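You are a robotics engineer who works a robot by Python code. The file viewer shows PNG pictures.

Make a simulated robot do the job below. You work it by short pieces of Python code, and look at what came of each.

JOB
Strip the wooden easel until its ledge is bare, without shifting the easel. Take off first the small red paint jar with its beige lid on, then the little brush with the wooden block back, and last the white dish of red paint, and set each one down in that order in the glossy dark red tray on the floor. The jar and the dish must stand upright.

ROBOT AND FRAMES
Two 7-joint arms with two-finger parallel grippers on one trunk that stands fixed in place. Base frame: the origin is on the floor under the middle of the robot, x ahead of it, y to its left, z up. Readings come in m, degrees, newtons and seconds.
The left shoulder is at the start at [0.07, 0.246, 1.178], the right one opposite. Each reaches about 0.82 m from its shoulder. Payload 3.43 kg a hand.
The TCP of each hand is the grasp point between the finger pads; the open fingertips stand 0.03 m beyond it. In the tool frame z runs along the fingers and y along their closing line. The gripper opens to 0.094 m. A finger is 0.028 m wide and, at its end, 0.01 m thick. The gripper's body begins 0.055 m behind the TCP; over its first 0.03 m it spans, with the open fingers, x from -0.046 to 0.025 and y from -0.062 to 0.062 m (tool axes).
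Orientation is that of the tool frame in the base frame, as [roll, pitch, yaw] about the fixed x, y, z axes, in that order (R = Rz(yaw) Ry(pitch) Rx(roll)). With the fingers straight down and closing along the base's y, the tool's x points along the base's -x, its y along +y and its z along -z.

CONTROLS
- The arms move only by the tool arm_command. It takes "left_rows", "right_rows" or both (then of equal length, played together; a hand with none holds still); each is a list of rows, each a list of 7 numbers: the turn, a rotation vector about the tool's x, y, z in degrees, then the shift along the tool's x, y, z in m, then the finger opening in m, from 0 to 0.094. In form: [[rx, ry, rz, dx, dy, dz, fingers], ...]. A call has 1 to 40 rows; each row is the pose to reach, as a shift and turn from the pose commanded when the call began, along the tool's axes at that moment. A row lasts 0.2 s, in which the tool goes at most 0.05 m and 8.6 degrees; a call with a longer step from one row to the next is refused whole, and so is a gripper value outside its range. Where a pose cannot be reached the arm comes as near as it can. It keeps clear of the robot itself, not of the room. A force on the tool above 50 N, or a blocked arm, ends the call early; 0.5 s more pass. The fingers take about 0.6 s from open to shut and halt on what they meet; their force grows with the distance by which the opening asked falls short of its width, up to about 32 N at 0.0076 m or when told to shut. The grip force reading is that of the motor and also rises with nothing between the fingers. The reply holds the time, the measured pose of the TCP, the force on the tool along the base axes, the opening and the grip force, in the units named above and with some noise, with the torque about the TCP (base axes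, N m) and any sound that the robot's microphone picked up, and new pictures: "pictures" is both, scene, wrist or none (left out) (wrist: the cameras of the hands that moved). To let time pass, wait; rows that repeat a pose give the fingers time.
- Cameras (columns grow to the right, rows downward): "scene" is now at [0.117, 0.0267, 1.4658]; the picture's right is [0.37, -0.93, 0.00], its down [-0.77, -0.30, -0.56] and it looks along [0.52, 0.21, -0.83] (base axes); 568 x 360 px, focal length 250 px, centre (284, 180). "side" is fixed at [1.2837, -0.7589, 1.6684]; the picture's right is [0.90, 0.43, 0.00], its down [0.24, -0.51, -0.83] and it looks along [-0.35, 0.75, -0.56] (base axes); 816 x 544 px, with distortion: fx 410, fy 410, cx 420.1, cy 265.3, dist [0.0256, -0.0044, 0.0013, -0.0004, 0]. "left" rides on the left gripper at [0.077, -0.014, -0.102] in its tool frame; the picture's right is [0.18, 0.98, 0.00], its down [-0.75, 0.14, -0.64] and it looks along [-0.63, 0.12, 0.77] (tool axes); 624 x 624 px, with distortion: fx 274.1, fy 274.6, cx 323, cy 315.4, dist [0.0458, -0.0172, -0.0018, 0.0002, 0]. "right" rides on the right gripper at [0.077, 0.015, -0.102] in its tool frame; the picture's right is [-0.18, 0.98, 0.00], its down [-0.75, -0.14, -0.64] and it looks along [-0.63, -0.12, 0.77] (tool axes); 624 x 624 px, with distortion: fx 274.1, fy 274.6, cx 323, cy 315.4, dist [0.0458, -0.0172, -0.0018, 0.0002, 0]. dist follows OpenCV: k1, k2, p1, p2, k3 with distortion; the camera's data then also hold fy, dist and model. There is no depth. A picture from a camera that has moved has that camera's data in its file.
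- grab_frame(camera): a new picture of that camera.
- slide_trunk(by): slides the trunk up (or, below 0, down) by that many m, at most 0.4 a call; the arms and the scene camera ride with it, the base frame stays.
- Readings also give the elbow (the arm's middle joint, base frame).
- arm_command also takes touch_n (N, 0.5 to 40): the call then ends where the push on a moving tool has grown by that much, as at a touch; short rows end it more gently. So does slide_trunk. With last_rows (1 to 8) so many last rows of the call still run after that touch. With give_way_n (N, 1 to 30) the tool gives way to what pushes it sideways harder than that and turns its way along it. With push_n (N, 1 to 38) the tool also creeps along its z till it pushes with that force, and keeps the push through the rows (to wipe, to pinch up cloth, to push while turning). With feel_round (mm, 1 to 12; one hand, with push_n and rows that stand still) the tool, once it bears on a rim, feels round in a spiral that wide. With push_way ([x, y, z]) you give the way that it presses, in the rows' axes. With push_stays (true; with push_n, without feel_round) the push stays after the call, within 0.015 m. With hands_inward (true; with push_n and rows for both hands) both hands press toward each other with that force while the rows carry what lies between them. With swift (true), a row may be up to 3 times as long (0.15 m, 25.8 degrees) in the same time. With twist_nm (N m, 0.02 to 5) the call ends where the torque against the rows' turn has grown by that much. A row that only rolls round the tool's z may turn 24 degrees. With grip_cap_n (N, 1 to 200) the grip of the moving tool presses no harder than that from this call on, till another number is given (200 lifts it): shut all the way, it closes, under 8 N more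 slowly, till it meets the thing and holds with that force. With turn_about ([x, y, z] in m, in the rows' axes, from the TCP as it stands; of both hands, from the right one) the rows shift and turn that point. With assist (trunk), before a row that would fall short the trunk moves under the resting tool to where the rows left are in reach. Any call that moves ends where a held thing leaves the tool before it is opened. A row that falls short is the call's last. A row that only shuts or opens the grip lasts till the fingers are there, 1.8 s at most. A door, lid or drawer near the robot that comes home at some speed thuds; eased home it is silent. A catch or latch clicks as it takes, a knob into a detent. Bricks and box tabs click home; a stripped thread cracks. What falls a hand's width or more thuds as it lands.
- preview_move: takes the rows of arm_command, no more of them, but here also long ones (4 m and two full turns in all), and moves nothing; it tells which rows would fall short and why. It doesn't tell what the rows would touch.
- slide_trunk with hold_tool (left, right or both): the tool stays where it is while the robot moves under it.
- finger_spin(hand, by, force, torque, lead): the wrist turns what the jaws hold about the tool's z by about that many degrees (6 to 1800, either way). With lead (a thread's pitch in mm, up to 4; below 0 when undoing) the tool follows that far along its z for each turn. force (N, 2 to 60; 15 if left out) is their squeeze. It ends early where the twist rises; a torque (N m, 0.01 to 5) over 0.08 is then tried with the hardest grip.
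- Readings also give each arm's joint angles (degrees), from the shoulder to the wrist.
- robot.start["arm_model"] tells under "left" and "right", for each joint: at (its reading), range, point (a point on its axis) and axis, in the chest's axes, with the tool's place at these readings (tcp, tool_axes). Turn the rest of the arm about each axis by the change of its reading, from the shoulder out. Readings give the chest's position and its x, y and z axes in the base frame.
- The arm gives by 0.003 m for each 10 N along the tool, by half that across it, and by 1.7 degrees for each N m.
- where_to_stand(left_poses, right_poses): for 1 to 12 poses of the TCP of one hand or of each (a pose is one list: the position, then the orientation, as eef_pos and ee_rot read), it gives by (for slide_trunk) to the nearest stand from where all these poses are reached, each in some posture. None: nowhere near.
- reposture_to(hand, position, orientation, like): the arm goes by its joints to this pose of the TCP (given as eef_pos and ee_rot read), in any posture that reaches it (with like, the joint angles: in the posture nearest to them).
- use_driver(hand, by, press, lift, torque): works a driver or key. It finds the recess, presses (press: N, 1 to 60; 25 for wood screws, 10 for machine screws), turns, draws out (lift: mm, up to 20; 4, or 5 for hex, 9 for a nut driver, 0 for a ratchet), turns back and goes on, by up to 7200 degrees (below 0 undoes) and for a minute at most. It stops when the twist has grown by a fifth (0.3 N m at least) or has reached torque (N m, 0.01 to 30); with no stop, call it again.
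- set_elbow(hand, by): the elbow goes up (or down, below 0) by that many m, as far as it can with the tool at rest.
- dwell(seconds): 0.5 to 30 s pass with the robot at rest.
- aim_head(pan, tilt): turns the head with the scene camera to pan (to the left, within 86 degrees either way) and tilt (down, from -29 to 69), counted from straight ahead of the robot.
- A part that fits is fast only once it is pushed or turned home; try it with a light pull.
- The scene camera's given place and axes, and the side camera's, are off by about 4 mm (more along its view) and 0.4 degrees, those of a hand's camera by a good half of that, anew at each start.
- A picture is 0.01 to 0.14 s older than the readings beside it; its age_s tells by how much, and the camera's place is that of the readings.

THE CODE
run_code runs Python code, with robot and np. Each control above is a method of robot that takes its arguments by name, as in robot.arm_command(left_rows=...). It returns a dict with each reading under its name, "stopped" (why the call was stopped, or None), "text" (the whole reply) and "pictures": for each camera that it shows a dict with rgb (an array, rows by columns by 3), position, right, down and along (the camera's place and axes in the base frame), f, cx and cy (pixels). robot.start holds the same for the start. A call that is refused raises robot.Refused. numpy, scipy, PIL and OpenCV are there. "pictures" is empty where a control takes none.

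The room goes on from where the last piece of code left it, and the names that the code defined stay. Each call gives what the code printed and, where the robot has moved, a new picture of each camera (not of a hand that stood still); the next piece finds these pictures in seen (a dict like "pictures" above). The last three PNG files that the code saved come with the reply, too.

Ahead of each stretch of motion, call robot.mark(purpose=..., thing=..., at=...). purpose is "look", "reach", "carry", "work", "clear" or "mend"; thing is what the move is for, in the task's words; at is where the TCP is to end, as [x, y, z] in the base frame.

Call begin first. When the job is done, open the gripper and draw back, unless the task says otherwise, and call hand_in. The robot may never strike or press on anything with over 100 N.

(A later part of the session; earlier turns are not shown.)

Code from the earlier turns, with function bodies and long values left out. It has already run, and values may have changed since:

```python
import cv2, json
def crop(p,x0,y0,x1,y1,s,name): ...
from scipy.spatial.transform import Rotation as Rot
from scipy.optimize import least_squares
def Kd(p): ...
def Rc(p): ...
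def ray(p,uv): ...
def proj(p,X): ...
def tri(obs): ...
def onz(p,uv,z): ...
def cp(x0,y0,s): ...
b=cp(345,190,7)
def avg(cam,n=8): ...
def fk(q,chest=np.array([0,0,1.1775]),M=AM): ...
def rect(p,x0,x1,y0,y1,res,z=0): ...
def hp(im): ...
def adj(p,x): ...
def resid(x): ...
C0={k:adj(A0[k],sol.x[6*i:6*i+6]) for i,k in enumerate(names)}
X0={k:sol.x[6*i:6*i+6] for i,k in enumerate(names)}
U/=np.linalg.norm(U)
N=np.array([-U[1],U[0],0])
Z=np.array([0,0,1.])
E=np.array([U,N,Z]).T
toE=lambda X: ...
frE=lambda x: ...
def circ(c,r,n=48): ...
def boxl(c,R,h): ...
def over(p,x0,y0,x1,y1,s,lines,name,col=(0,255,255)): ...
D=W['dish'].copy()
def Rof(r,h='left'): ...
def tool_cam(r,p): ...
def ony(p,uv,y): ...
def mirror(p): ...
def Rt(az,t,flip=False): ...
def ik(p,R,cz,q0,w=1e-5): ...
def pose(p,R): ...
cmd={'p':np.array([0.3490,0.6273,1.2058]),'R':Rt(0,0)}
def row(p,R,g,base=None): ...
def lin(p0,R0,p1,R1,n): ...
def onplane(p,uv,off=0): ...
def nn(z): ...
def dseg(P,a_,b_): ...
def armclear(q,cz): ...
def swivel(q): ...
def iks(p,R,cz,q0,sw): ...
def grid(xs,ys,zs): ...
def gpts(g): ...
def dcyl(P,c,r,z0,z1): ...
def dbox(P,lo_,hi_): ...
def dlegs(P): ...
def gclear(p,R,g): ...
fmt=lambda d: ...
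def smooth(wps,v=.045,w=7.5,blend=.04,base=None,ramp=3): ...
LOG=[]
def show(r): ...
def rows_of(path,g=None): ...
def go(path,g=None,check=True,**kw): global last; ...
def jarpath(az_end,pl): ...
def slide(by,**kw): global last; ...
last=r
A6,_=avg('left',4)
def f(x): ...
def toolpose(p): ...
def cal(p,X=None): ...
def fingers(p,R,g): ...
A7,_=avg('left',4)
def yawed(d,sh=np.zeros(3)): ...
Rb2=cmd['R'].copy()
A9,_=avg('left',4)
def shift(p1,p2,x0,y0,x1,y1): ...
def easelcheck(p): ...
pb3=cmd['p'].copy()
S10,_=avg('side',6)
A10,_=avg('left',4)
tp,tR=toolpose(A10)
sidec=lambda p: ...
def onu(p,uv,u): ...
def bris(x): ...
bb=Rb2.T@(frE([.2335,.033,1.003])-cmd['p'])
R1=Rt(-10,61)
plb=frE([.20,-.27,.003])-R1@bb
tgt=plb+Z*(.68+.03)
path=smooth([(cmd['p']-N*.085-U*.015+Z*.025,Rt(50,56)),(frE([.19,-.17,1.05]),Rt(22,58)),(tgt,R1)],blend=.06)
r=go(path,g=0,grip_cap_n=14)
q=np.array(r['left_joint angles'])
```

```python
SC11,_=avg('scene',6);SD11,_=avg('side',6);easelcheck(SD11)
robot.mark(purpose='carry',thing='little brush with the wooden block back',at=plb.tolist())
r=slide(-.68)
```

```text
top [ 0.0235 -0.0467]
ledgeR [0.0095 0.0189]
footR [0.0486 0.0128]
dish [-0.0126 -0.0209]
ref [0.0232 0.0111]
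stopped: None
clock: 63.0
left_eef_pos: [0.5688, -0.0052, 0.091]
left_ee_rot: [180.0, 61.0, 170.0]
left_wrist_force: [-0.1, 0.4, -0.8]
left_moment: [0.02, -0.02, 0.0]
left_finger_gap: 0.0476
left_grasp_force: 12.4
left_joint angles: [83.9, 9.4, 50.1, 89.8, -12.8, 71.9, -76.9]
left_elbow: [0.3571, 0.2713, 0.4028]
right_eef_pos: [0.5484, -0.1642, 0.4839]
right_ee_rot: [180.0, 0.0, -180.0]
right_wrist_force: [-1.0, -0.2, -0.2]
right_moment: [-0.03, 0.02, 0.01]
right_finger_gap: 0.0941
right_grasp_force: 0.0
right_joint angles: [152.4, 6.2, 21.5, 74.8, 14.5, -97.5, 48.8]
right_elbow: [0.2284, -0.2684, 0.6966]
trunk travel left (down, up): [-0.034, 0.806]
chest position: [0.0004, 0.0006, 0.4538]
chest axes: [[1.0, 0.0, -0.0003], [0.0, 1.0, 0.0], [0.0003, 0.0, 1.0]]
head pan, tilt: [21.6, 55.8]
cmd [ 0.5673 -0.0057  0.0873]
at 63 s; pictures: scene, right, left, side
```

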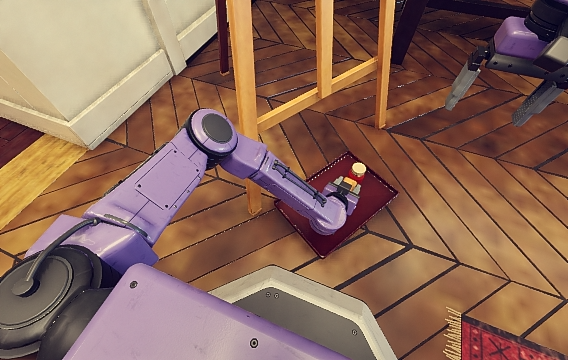

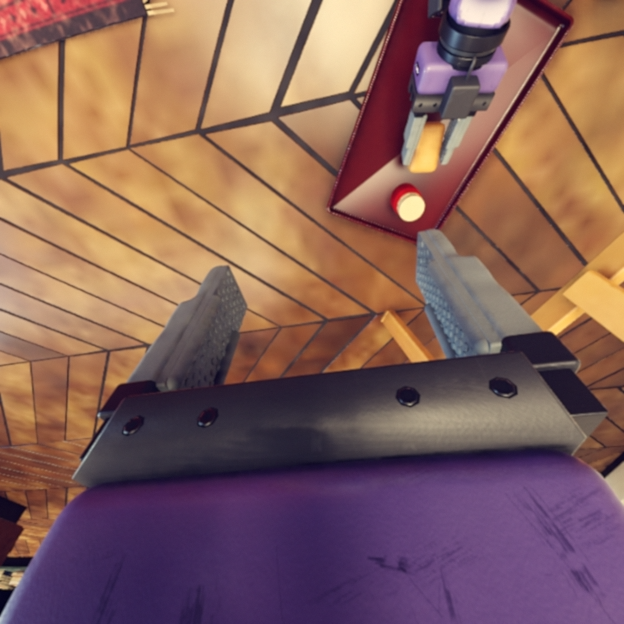

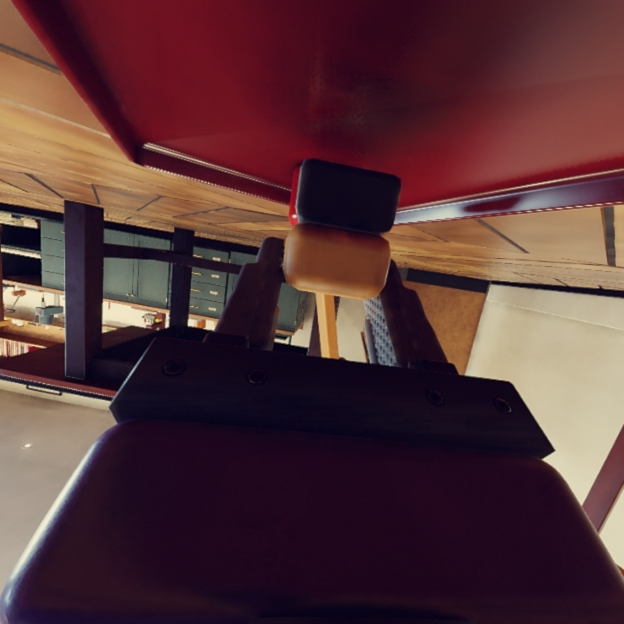

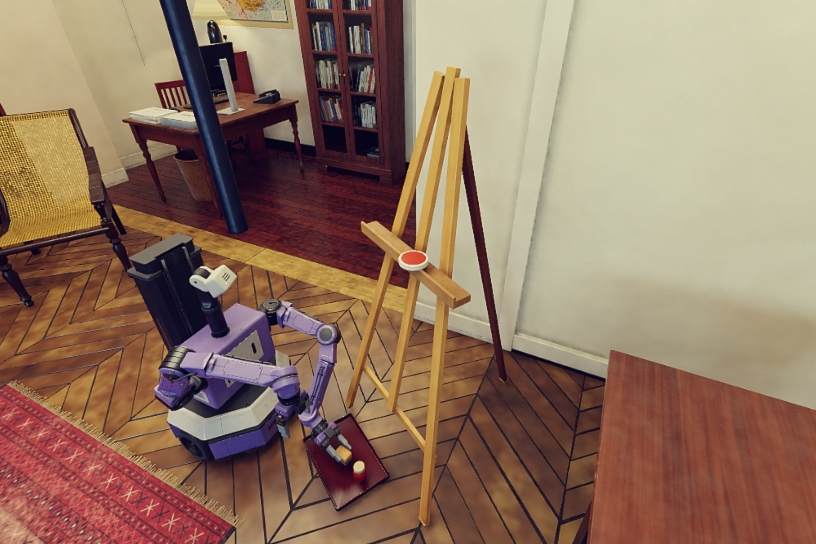

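```python
cmd['p']=np.array([.5683,-.006,.0895])
robot.mark(purpose='carry',thing='little brush with the wooden block back',at=plb.tolist())
zs=[.0845,.0795,.0745,.0695,.065,.062,.06,.058,.056,.054,.052,.05,.048,.046]
r=go([(np.array([*cmd['p'][:2],z]),cmd['R']) for z in zs],touch_n=3)
crop(robot.grab_frame(camera='side')['pictures']['side'],295,400,395,515,8,'b.png')
```

```text
stopped: stopped in row 10 (left hand): the force on the tool changed by as much as was asked; the commanded pose now lies on the row's line, as far along as the tool got
clock: 65.5
left_eef_pos: [0.5681, -0.0064, 0.0589]
left_ee_rot: [179.7, 61.0, 169.8]
left_wrist_force: [0.2, 0.5, 0.2]
left_moment: [0.03, -0.04, 0.01]
left_finger_gap: 0.0476
left_grasp_force: 12.0
left_joint angles: [79.9, 7.2, 48.5, 84.4, -14.9, 70.3, -74.1]
left_elbow: [0.3523, 0.2613, 0.3841]
right_eef_pos: [0.5477, -0.1649, 0.4835]
right_ee_rot: [180.0, 0.0, -180.0]
right_wrist_force: [-0.2, 0.0, 0.5]
right_moment: [-0.01, 0.04, -0.02]
right_finger_gap: 0.0941
right_grasp_force: 0.0
right_joint angles: [152.4, 6.2, 21.5, 74.9, 14.4, -97.4, 48.7]
right_elbow: [0.2305, -0.2686, 0.6989]
left joints allow a turn about the tool's z of: [130.0, -240.0]
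trunk travel left (down, up): [-0.034, 0.806]
chest position: [0.0003, 0.0006, 0.4539]
chest axes: [[1.0, 0.0, 0.0], [0.0, 1.0, 0.0], [0.0, 0.0, 1.0]]
head pan, tilt: [21.6, 55.8]
stopped in row 10 (left hand): the force on the tool changed by as much as was asked; the commanded pose now lies on the row's line, as far along as the tool got
cmd [ 0.5681 -0.0064  0.0589] err [0. 0. 0.] [ 0.1432 -0.0255  0.0624]
at 66 s; pictures: scene, left, side, b.png
```

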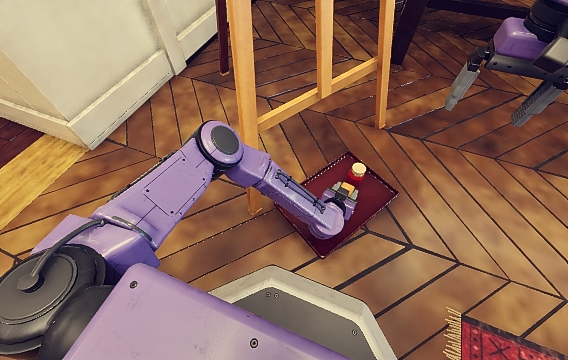

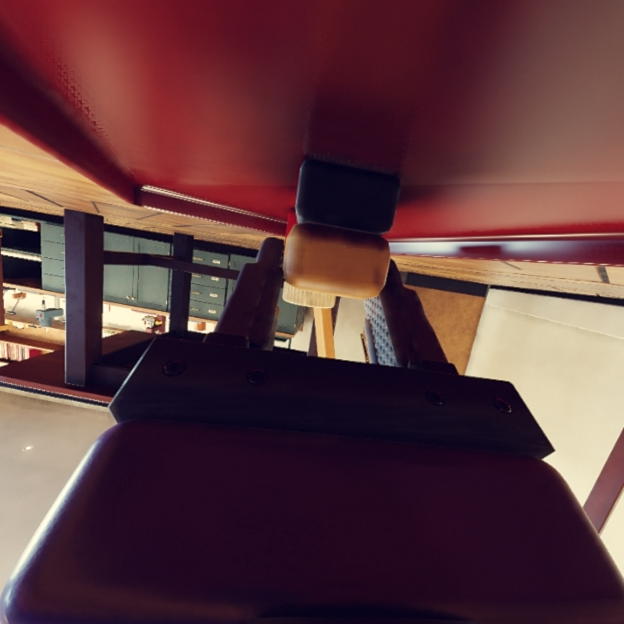

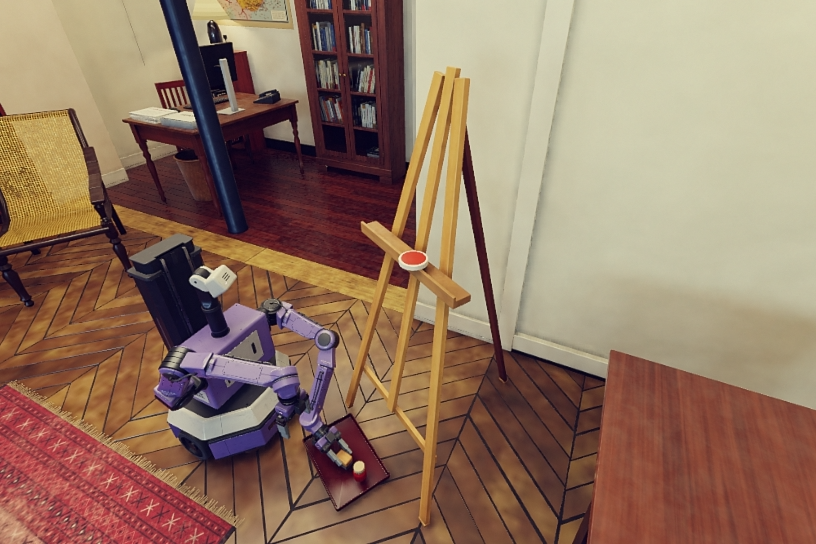

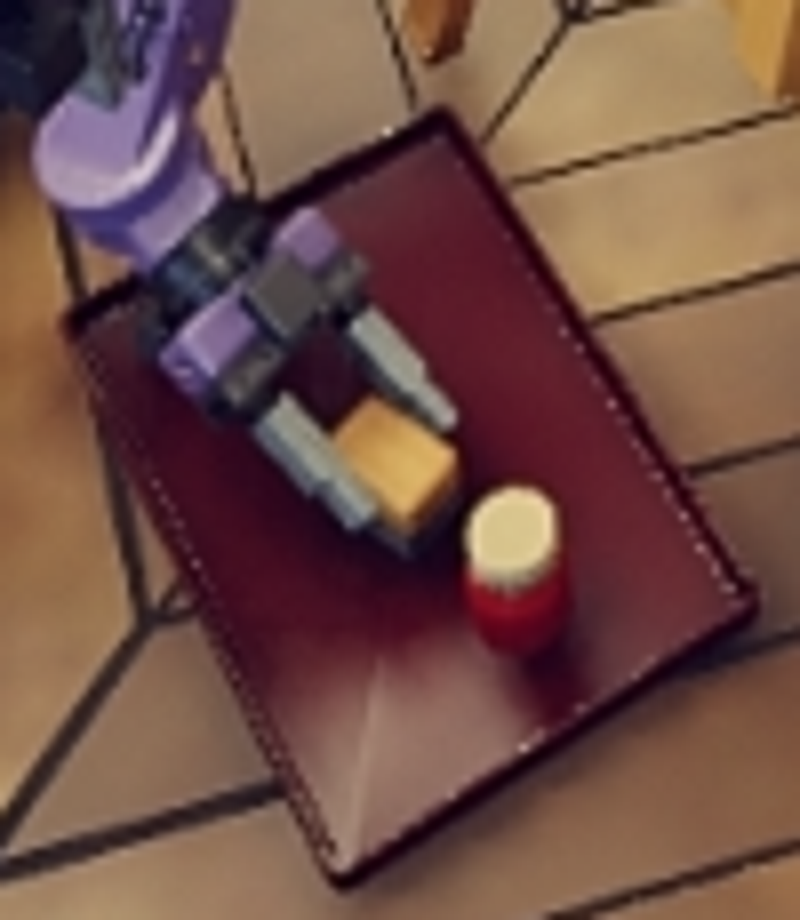

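```python
BT=cmd['p']+cmd['R']@bb;print(toE(BT))
back=cmd['p']-cmd['R'][:,2]*.035+Z*.03
end=back+Z*.08+np.array([.01,0,0])
robot.mark(purpose='clear',thing='little brush with the wooden block back',at=end.tolist())
path=[(cmd['p'],cmd['R'])]+smooth([(back,cmd['R']),(end,Rt(-4,52))],v=.04,blend=.025)
rows=rows_of(path,.094)
for i in range(3): rows[i][6]=.07
print(robot.preview_move(left_rows=rows)['text'])
r=robot.arm_command(left_rows=rows,pictures='both');show(r);LOG.append(r);last=r
cmd.update(p=path[-1][0].copy(),R=path[-1][1].copy(),g=.094);print(cmd['p'])
```

```text
[ 0.201  -0.2702  0.0046]
every row is in reach
stopped: None
clock: 67.8
left_eef_pos: [0.549, -0.0026, 0.1832]
left_ee_rot: [179.8, 51.7, 175.9]
left_wrist_force: [0.8, 0.3, -0.9]
left_moment: [0.01, -0.02, -0.02]
left_finger_gap: 0.0935
left_grasp_force: 0.1
left_joint angles: [97.8, 13.6, 57.0, 103.4, 10.1, 78.1, -89.3]
left_elbow: [0.3584, 0.2909, 0.4806]
right_eef_pos: [0.5478, -0.1649, 0.4835]
right_ee_rot: [180.0, 0.0, -179.9]
right_wrist_force: [0.4, -1.1, 0.5]
right_moment: [0.01, -0.02, 0.03]
right_finger_gap: 0.0941
right_grasp_force: 0.0
right_joint angles: [152.3, 6.3, 21.5, 75.2, 14.2, -97.0, 48.6]
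right_elbow: [0.2294, -0.2635, 0.6984]
left joints allow a turn about the tool's z of: [120.0, -270.0]
trunk travel left (down, up): [-0.034, 0.806]
chest position: [0.0013, 0.0007, 0.4562]
chest axes: [[1.0, 0.0, -0.0001], [0.0, 1.0, 0.0], [0.0001, 0.0, 1.0]]
head pan, tilt: [21.6, 55.8]
[ 0.548  -0.0011  0.1859]
at 68 s; pictures: scene, left, side
```

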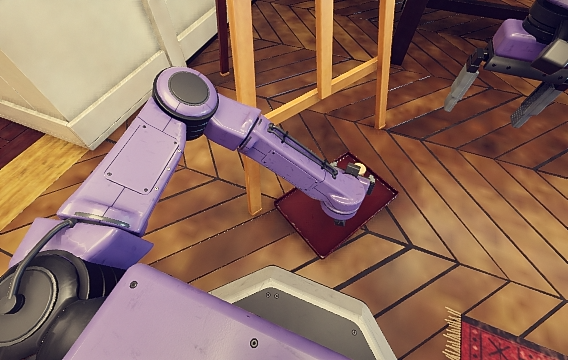

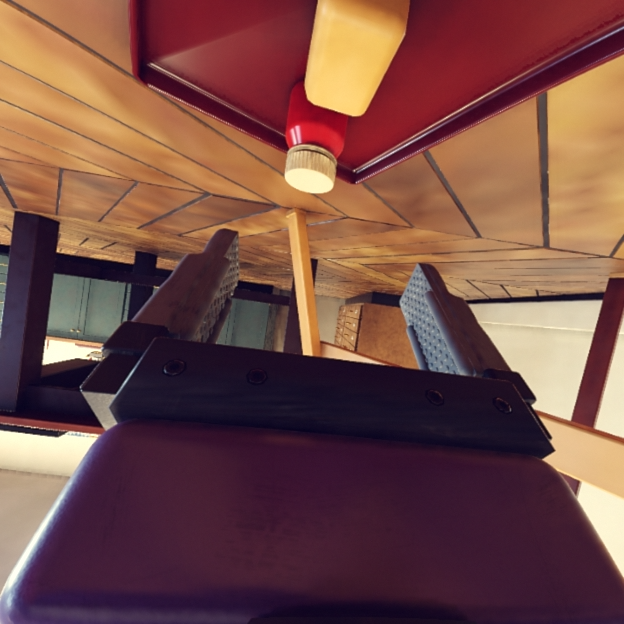

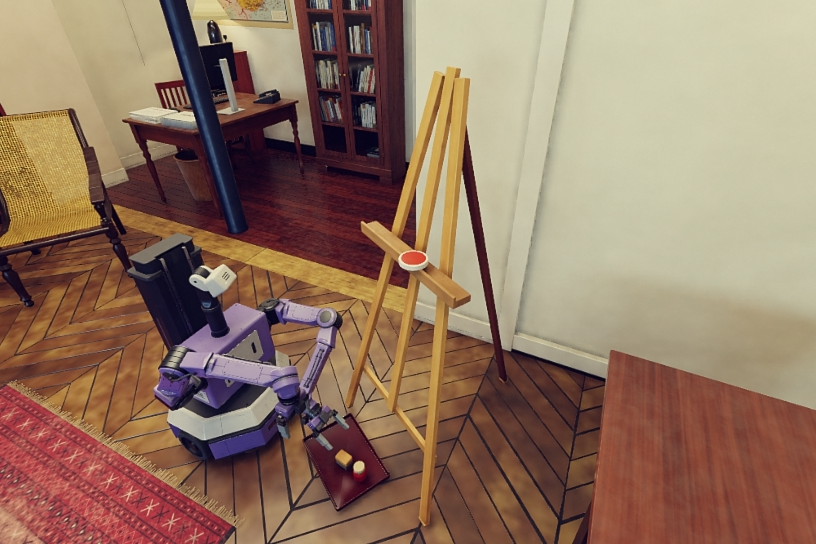

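```python
def rededge(p,cen,thr=None):
    im=p['rgb'].astype(np.float32);s=4
    red=(im[...,0]-im[...,1])/(im[...,0]+im[...,1]+10)
    m=np.zeros(red.shape,np.uint8);cv2.fillPoly(m,[np.clip(proj(p,circ(cen,.044)),-2000,2000).round().astype(np.int32)],1)
    inner=np.zeros(red.shape,np.uint8);cv2.fillPoly(inner,[np.clip(proj(p,circ(cen,.03)),-2000,2000).round().astype(np.int32)],1)
    g=im[...,0]-im[...,1];t=.5*(np.median(g[inner>0])+8)
    G=cv2.resize(g*m,None,fx=s,fy=s,interpolation=cv2.INTER_LINEAR)
    cs=cv2.findContours((G>t).astype(np.uint8),cv2.RETR_EXTERNAL,cv2.CHAIN_APPROX_NONE)[0];c_=max(cs,key=cv2.contourArea)[:,0]
    uv=(c_+.5)/s-.5;uv=uv[(uv.min(1)>2)]
    return uv[::max(1,len(uv)//80)]
def dcurve(uv,C):
    a_,b_=C[:-1],C[1:];d=b_-a_;t=np.clip(((uv[:,None]-a_)*d).sum(2)/(d*d).sum(1),0,1);v=uv[:,None]-a_-t[...,None]*d;D_=np.linalg.norm(v,axis=2);i=D_.argmin(1);k=np.arange(len(uv))
    return D_[k,i]*np.sign(d[i,0]*v[k,i,1]-d[i,1]*v[k,i,0])
D0=D+N*.003+Z*.001
views=[cal(A6),cal(A9),cal(A10),cal(A7)];ed=[rededge(p,D0) for p in views]
far=[C0['side'],C0['scene']];edf=[rededge(p,D) for p in far]
def f(x):
    r=[]
    for i,(p,e_) in enumerate(zip(views+far,ed+edf)):
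        o=x[4+3*i:7+3*i];r+=list(dcurve(e_,proj(p,circ(x[:3]+o,x[3],120)))/.7)+list(o/(.0006 if i<4 else .003))
    return r
s=least_squares(f,np.r_[D0,.037,np.zeros(18)],x_scale=.001,loss='soft_l1');print(s.x[:4],toE(s.x[:3]),s.x[4:].reshape(-1,3),np.std(s.fun))
D1=s.x[:3].copy();rp=s.x[3]
for i,nm_,bx in [(0,'a.png',(55,55,275,205,5)),(1,'b.png',(0,0,260,215,4))]:
    c_=D1+s.x[4+3*i:7+3*i]
    L=[circ(c_,rp),circ(c_-Z*.001,.044),circ(c_-Z*.015,.044)]+[np.linspace(frE([.2,n_,c_[2]-.015]),frE([.42,n_,c_[2]-.015]),20) for n_ in(-.002,.008)]
    over(views[i],*bx,L,nm_)
```

```text
[0.8203 0.1668 1.0012 0.0357] [0.3217 0.0009 1.0012] [[-0.0004 -0.0003  0.0003]
 [ 0.0001  0.0009 -0.0004]
 [-0.001   0.0004  0.0013]
 [ 0.0046 -0.0021 -0.0006]
 [ 0.0049 -0.0004 -0.0002]
 [ 0.0057  0.0008 -0.003 ]] 0.8102013759426808
at 68 s; pictures: a.png, b.png
```

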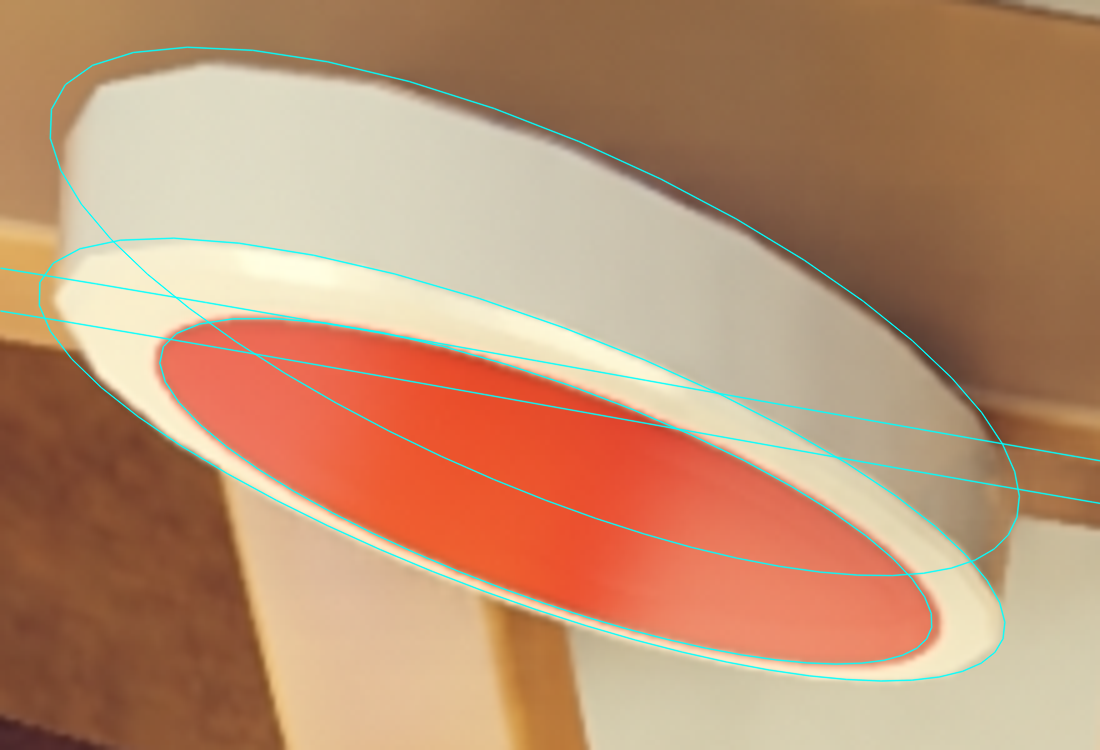

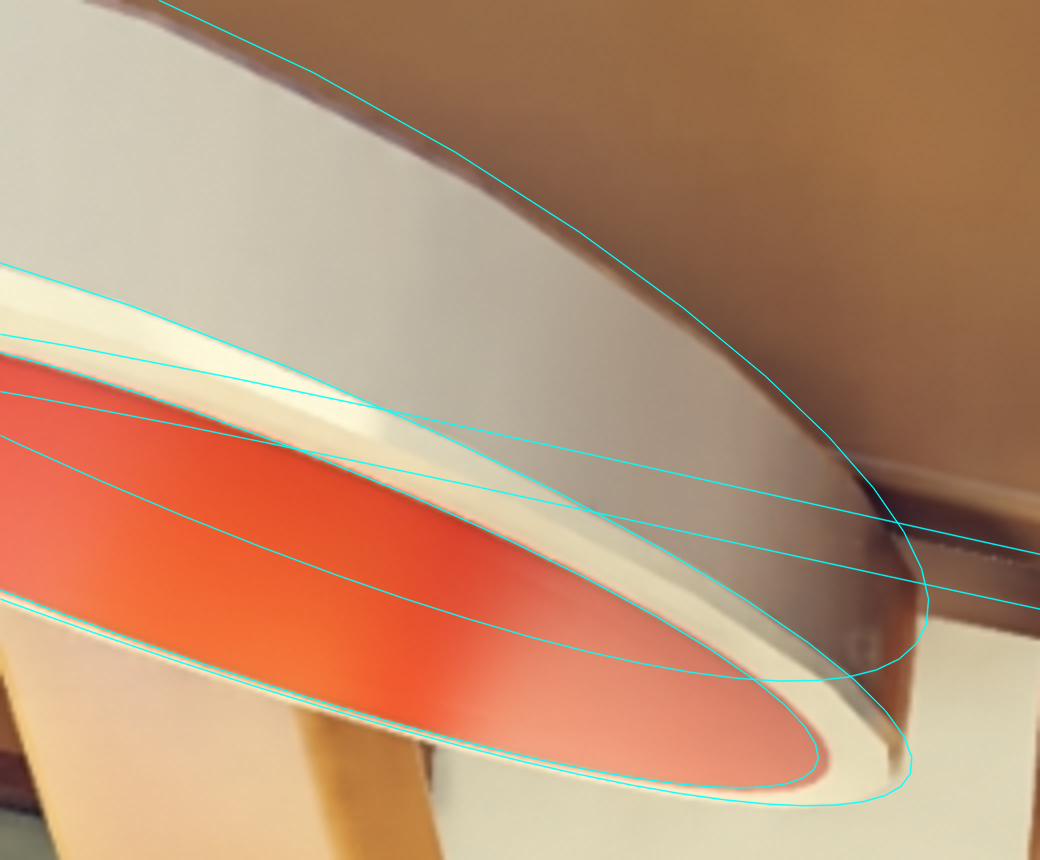

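```python
views=[cal(A6),cal(A9),cal(A10)];ed=[rededge(p,D0) for p in views]
def fitdish(views,ed,far=far,edf=edf):
    n=len(views)
    def f(x):
        r=[]
        for i,(p,e_) in enumerate(zip(views+far,ed+edf)):
            o=x[4+3*i:7+3*i];r+=list(dcurve(e_,proj(p,circ(x[:3]+o,x[3],120)))/1.)+list(o/(.0006 if i<n else .003))
        return r
    s=least_squares(f,np.r_[D0,.037,np.zeros(3*(n+len(far)))],x_scale=.001);print(s.x[:4],toE(s.x[:3]),s.x[4:].reshape(-1,3),np.std(s.fun));return s.x
x=fitdish(views,ed);D1=x[:3].copy()
azd,td=5,46
Rd=Rt(azd,td);hd=np.array([np.cos(np.radians(azd)),np.sin(np.radians(azd)),0]);CT=np.array([.0135,0,.03])
pd_=np.array([*D1[:2],D1[2]-.013])-Rd@CT;wr=pd_-Rd[:,2]*.19;print(pd_,wr,np.linalg.norm(wr[:2]-[.0705,.2455]),fmt(gclear(pd_,Rd,.094)))
robot.mark(purpose='reach',thing='white dish of red paint',at=pd_.tolist())
q=np.array(last['left_joint angles']);cl=[round(float(armclear(q,cz)),3) for cz in np.linspace(.456,1.15,12)];print(cl);assert min(cl)>.05
r=slide(1.148-.456)
pred=pd_-hd*.055+Z*.035
path=smooth([(pred-hd*.08+np.array([0,-.04,.005]),Rt(3,47)),(pred,Rd)],blend=.06)
for p,R in path: print(toE(p),fmt(gclear(p,R,.094)))
assert min(min(gclear(p,R,.094)[k] for k in('ledge','legs','dish')) for p,R in path)>.02
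print(robot.preview_move(left_rows=rows_of(path+[(pd_-hd*.03,Rd),(pd_+hd*.004,Rd),(pd_+Z*.03,Rd)]))['text'])
r=go(path,g=.094)
```

```text
[0.8205 0.1674 1.0014 0.0359] [0.3215 0.0015 1.0014] [[-0.     -0.0005 -0.    ]
 [ 0.0003  0.0004 -0.0007]
 [-0.0005  0.0001  0.0008]
 [ 0.0039  0.0004 -0.0014]
 [ 0.0025 -0.0004 -0.0012]] 0.3161228799451423
[0.8083 0.1663 1.019 ] [0.6722 0.1544 1.151 ] 0.6085149272373775 jar=0.106 ledge=0.021 legs=0.015 brush=0.007 dish=0.001 zmin=0.988
[0.087, 0.103, 0.12, 0.137, 0.153, 0.17, 0.14, 0.118, 0.114, 0.129, 0.154, 0.188]
stopped: None
clock: 77.2
left_eef_pos: [0.5488, -0.003, 0.8758]
left_ee_rot: [179.9, 51.7, 175.8]
left_wrist_force: [0.1, 0.1, -0.5]
left_moment: [-0.01, 0.01, 0.0]
left_finger_gap: 0.0935
left_grasp_force: 0.0
left_joint angles: [97.6, 13.7, 57.3, 103.3, 9.9, 78.3, -89.8]
left_elbow: [0.359, 0.29, 1.1674]
right_eef_pos: [0.5476, -0.1653, 1.1748]
right_ee_rot: [180.0, 0.0, -179.9]
right_wrist_force: [0.8, -0.5, -0.1]
right_moment: [-0.02, -0.02, 0.0]
right_finger_gap: 0.0941
right_grasp_force: 0.0
right_joint angles: [152.4, 6.4, 21.6, 75.1, 14.2, -97.3, 48.7]
right_elbow: [0.228, -0.2711, 1.3907]
trunk travel left (down, up): [-0.726, 0.114]
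chest position: [0.0003, -0.0003, 1.1459]
chest axes: [[1.0, 0.0, -0.0002], [0.0, 1.0, 0.0], [0.0002, 0.0, 1.0]]
head pan, tilt: [21.6, 55.8]
cmd [ 0.548  -0.0011  0.8779]
[ 0.1724 -0.2714  0.888 ] jar=0.236 ledge=0.209 legs=0.252 brush=0.230 dish=0.235 zmin=0.858
[ 0.1782 -0.2532  0.9083] jar=0.216 ledge=0.188 legs=0.238 brush=0.206 dish=0.210 zmin=0.879
[ 0.1868 -0.2258  0.9388] jar=0.190 ledge=0.157 legs=0.217 brush=0.170 dish=0.176 zmin=0.909
[ 0.1954 -0.1983  0.9692] jar=0.168 ledge=0.129 legs=0.196 brush=0.138 dish=0.144 zmin=0.939
[ 0.204  -0.1709  0.9997] jar=0.148 ledge=0.102 legs=0.174 brush=0.110 dish=0.119 zmin=0.969
[ 0.2132 -0.1429  1.0293] jar=0.130 ledge=0.082 legs=0.150 brush=0.082 dish=0.097 zmin=0.999
[ 0.2268 -0.1099  1.0508] jar=0.113 ledge=0.063 legs=0.120 brush=0.055 dish=0.078 zmin=1.020
[ 0.2458 -0.0734  1.0562] jar=0.100 ledge=0.045 legs=0.084 brush=0.026 dish=0.058 zmin=1.025
[ 0.2595 -0.0492  1.0547] jar=0.096 ledge=0.041 legs=0.059 brush=0.009 dish=0.044 zmin=1.024
[ 0.2664 -0.037   1.054 ] jar=0.096 ledge=0.040 legs=0.047 brush=0.008 dish=0.038 zmin=1.023
every row is in reach
stopped: None
clock: 79.6
left_eef_pos: [0.7555, 0.1585, 1.0509]
left_ee_rot: [-179.8, 45.8, -175.0]
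left_wrist_force: [0.4, -0.5, 0.4]
left_moment: [0.01, 0.01, 0.01]
left_finger_gap: 0.0935
left_grasp_force: 0.1
left_joint angles: [106.2, 22.6, 68.4, 64.9, 55.6, 61.7, -138.3]
left_elbow: [0.3383, 0.3309, 1.2132]
right_eef_pos: [0.548, -0.1635, 1.1761]
right_ee_rot: [180.0, 0.0, -179.9]
right_wrist_force: [0.2, -0.4, -0.4]
right_moment: [-0.01, -0.01, -0.01]
right_finger_gap: 0.0941
right_grasp_force: 0.1
right_joint angles: [152.4, 6.3, 21.6, 75.1, 14.2, -97.3, 48.7]
right_elbow: [0.228, -0.2711, 1.3907]
left joints allow a turn about the tool's z of: [40.0, -350.0]
trunk travel left (down, up): [-0.726, 0.114]
chest position: [0.0004, -0.0004, 1.1463]
chest axes: [[1.0, 0.0, -0.0004], [0.0, 1.0, 0.0001], [0.0004, -0.0001, 1.0]]
head pan, tilt: [21.6, 55.8]
cmd [0.7535 0.1615 1.054 ] err [ 0.002  -0.003  -0.0031] [-0.1561  0.1871 -0.1436]
at 80 s; pictures: scene, right, left, side
```

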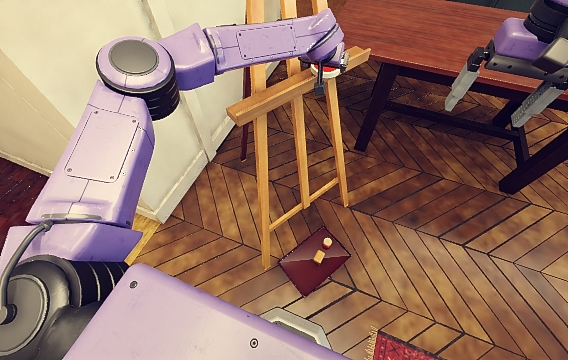

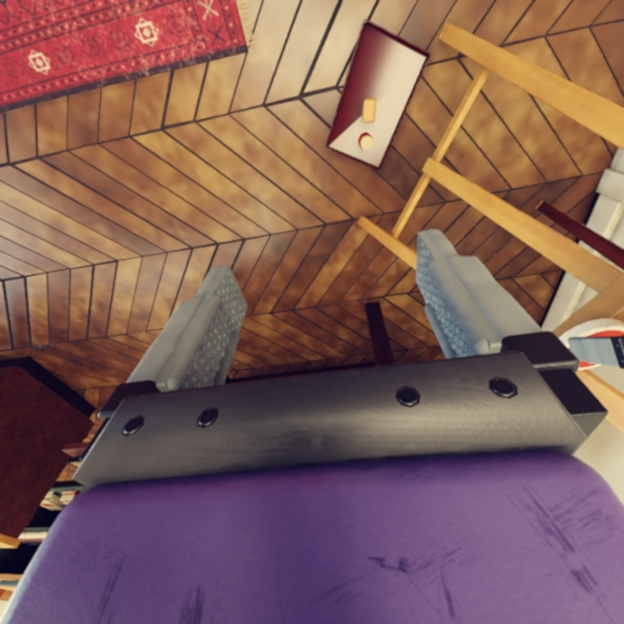

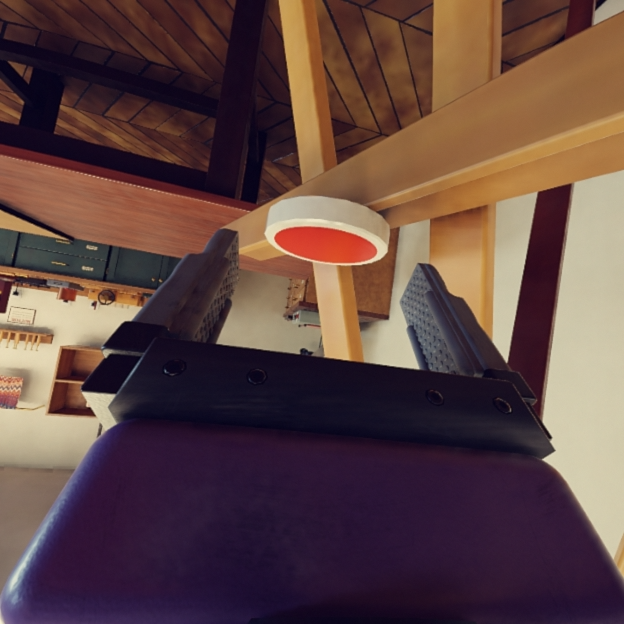

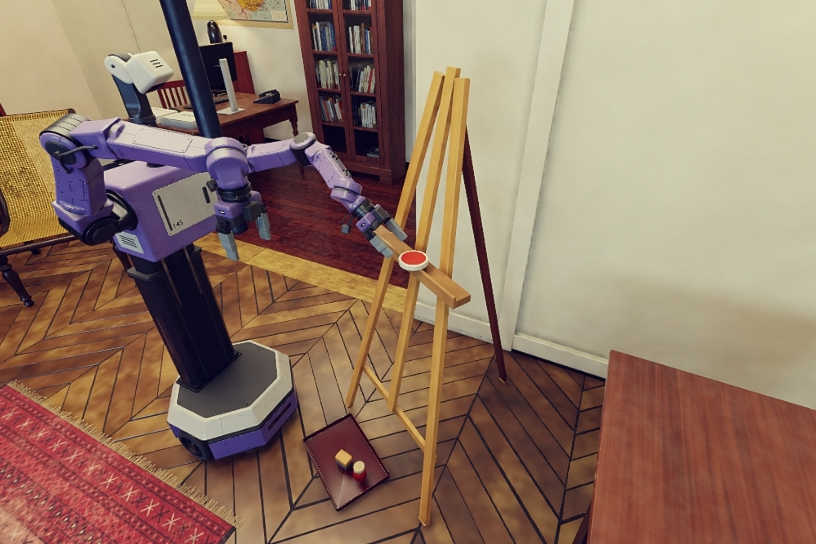

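```python
A12,_=avg('left',6);r12=last;print(toolpose(A12))
views=[cal(A6),cal(A9),cal(A10),cal(A12)];ed=[rededge(p,D1) for p in views]
x=fitdish(views,ed);D2=x[:3]+x[13:16];rp=x[3]
crop(A12,255,185,405,280,8,'a.png')
L=[circ(D2,rp),circ(D2-Z*.001,.043),circ(D2-Z*.015,.043)]
over(cal(A12),255,185,405,280,8,L,'b.png')
t_,R_=toolpose(A12);over(cal(A12),180,185,470,345,4,L+fingers(t_,R_,.0935),'c.png')
```

```text
(array([0.7545, 0.1598, 1.0504]), array([[-0.6921, -0.0857,  0.7167],
       [-0.0614,  0.9963,  0.0598],
       [-0.7192, -0.0026, -0.6948]]))
[0.8206 0.1674 1.0016 0.036 ] [0.3216 0.0016 1.0016] [[-0.     -0.0004 -0.0003]
 [ 0.0003  0.0005 -0.0009]
 [-0.0005  0.0001  0.0006]
 [-0.0001 -0.0002  0.0007]
 [ 0.0038  0.0004 -0.0015]
 [ 0.0025 -0.0004 -0.0014]] 0.3026435432676918
at 80 s; pictures: a.png, b.png, c.png
```

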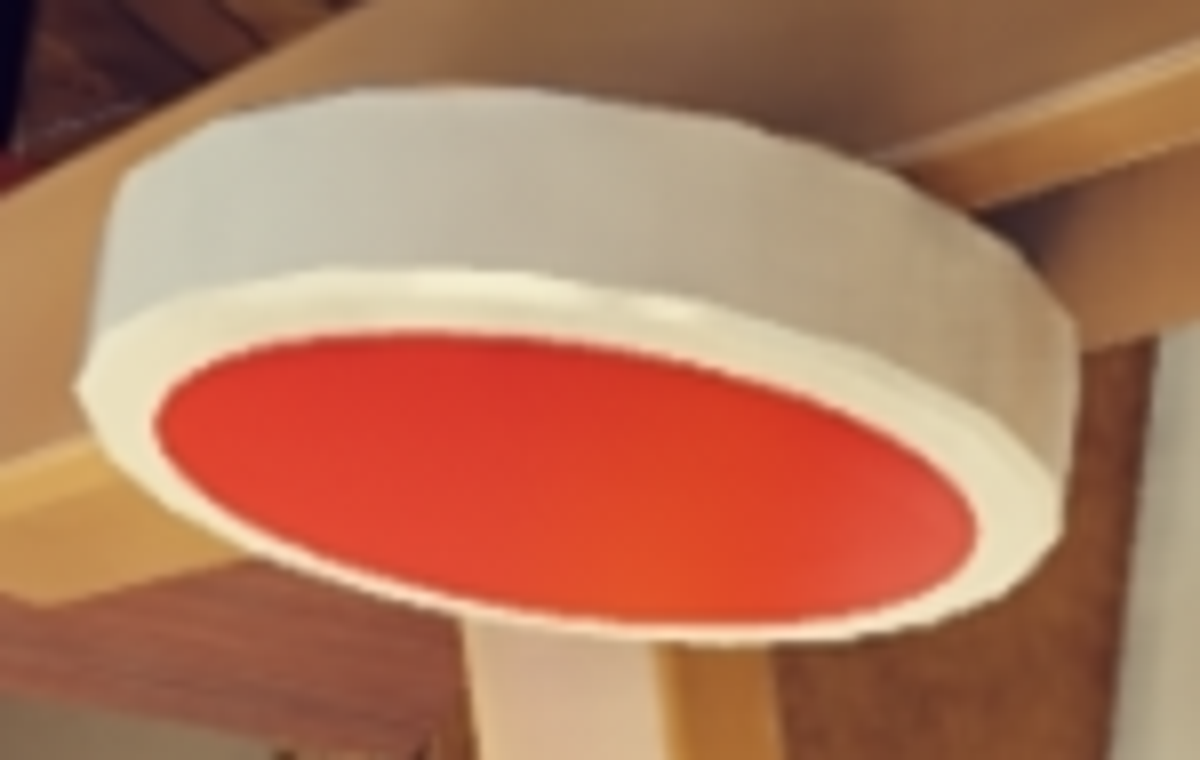

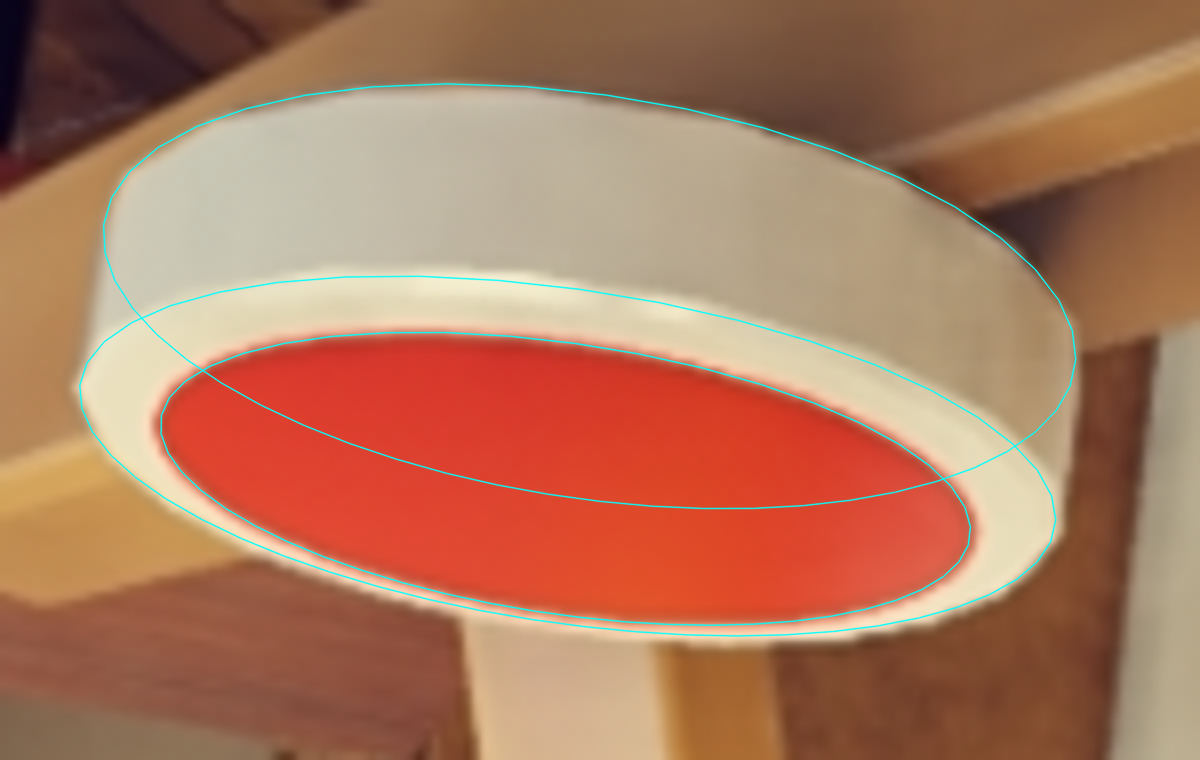

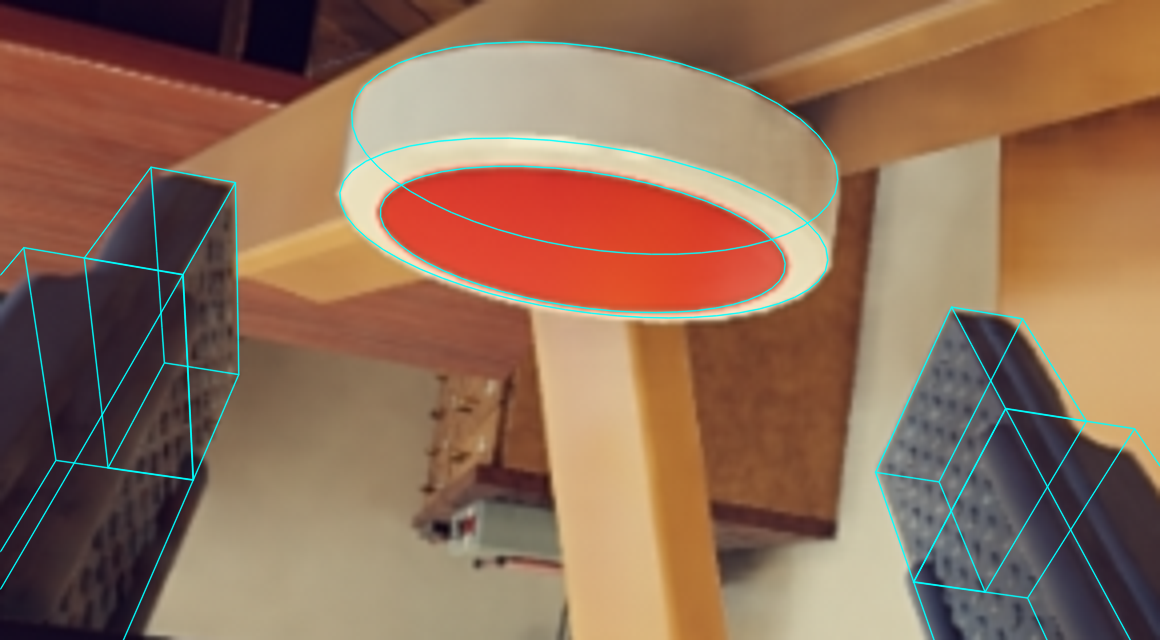

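```python
cmd['p']=t_.copy()
pd_=np.array([*D2[:2],D2[2]-.0135])-R_@CT
print(pd_,pd_-t_)
robot.mark(purpose='reach',thing='white dish of red paint',at=pd_.tolist())
r=go(smooth([(pd_-hd*.026,Rd)],v=.012),g=.094)
def measure():
    A,_=avg('left',5);c_=cal(A);t,R=toolpose(A);e_=rededge(c_,D2)
    f=lambda x:np.r_[dcurve(e_,proj(c_,circ(x[:3],x[3],120)))/1.,(x[:3]-D2)/.001,(x[3]-.0363)/.0002]
    s=least_squares(f,np.r_[D2,.036],x_scale=.001,loss='soft_l1');d=s.x[:3]-(t+R@CT)
    print('tcp',t,'dish',s.x,'ahead',d@hd,'left',d@R[:,1],'top above corner',d[2],np.std(s.fun))
    c0=s.x[:3];over(c_,190,185,470,345,4,[circ(c0,s.x[3]),circ(c0-Z*.001,.0435),circ(c0-Z*.015,.0435)],'a.png');crop(A,190,185,470,345,4,'b.png')
    return A,c0,d,R
A13,c0,d,R_=measure()
crop(avg('side',4)[0],375,215,445,285,13,'c.png')
```

```text
[0.8084 0.1663 1.0193] [ 0.054   0.0065 -0.031 ]
stopped: None
clock: 81.3
left_eef_pos: [0.7824, 0.1637, 1.0199]
left_ee_rot: [-179.9, 46.0, -175.0]
left_wrist_force: [-0.4, 0.0, 0.0]
left_moment: [0.0, -0.01, 0.0]
left_finger_gap: 0.0935
left_grasp_force: 0.1
left_joint angles: [100.7, 17.9, 69.2, 53.7, 57.9, 57.0, -141.8]
left_elbow: [0.349, 0.3067, 1.1856]
right_eef_pos: [0.5478, -0.1634, 1.1763]
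right_ee_rot: [180.0, 0.0, -179.9]
right_wrist_force: [-0.7, -0.1, 0.7]
right_moment: [0.01, -0.02, -0.01]
right_finger_gap: 0.0941
right_grasp_force: 0.1
right_joint angles: [152.4, 6.3, 21.6, 75.0, 14.2, -97.3, 48.8]
right_elbow: [0.228, -0.2711, 1.3907]
left joints allow a turn about the tool's z of: [30.0, -340.0]
trunk travel left (down, up): [-0.726, 0.114]
chest position: [0.0001, -0.0002, 1.1463]
chest axes: [[1.0, 0.0, -0.0001], [0.0, 1.0, -0.0001], [0.0001, 0.0001, 1.0]]
head pan, tilt: [21.6, 55.8]
cmd [0.7825 0.164  1.0193] err [-0.0001 -0.0003  0.0006] [-0.0692 -0.0061 -0.0719]
tcp [0.7816 0.1647 1.0211] dish [0.8214 0.1669 1.0018 0.0362] ahead 0.027630683968398274 left -0.0011442820852775929 top above corner 0.011209568284991644 0.21589382434711227
at 81 s; pictures: scene, left, side, a.png, b.png, c.png
```

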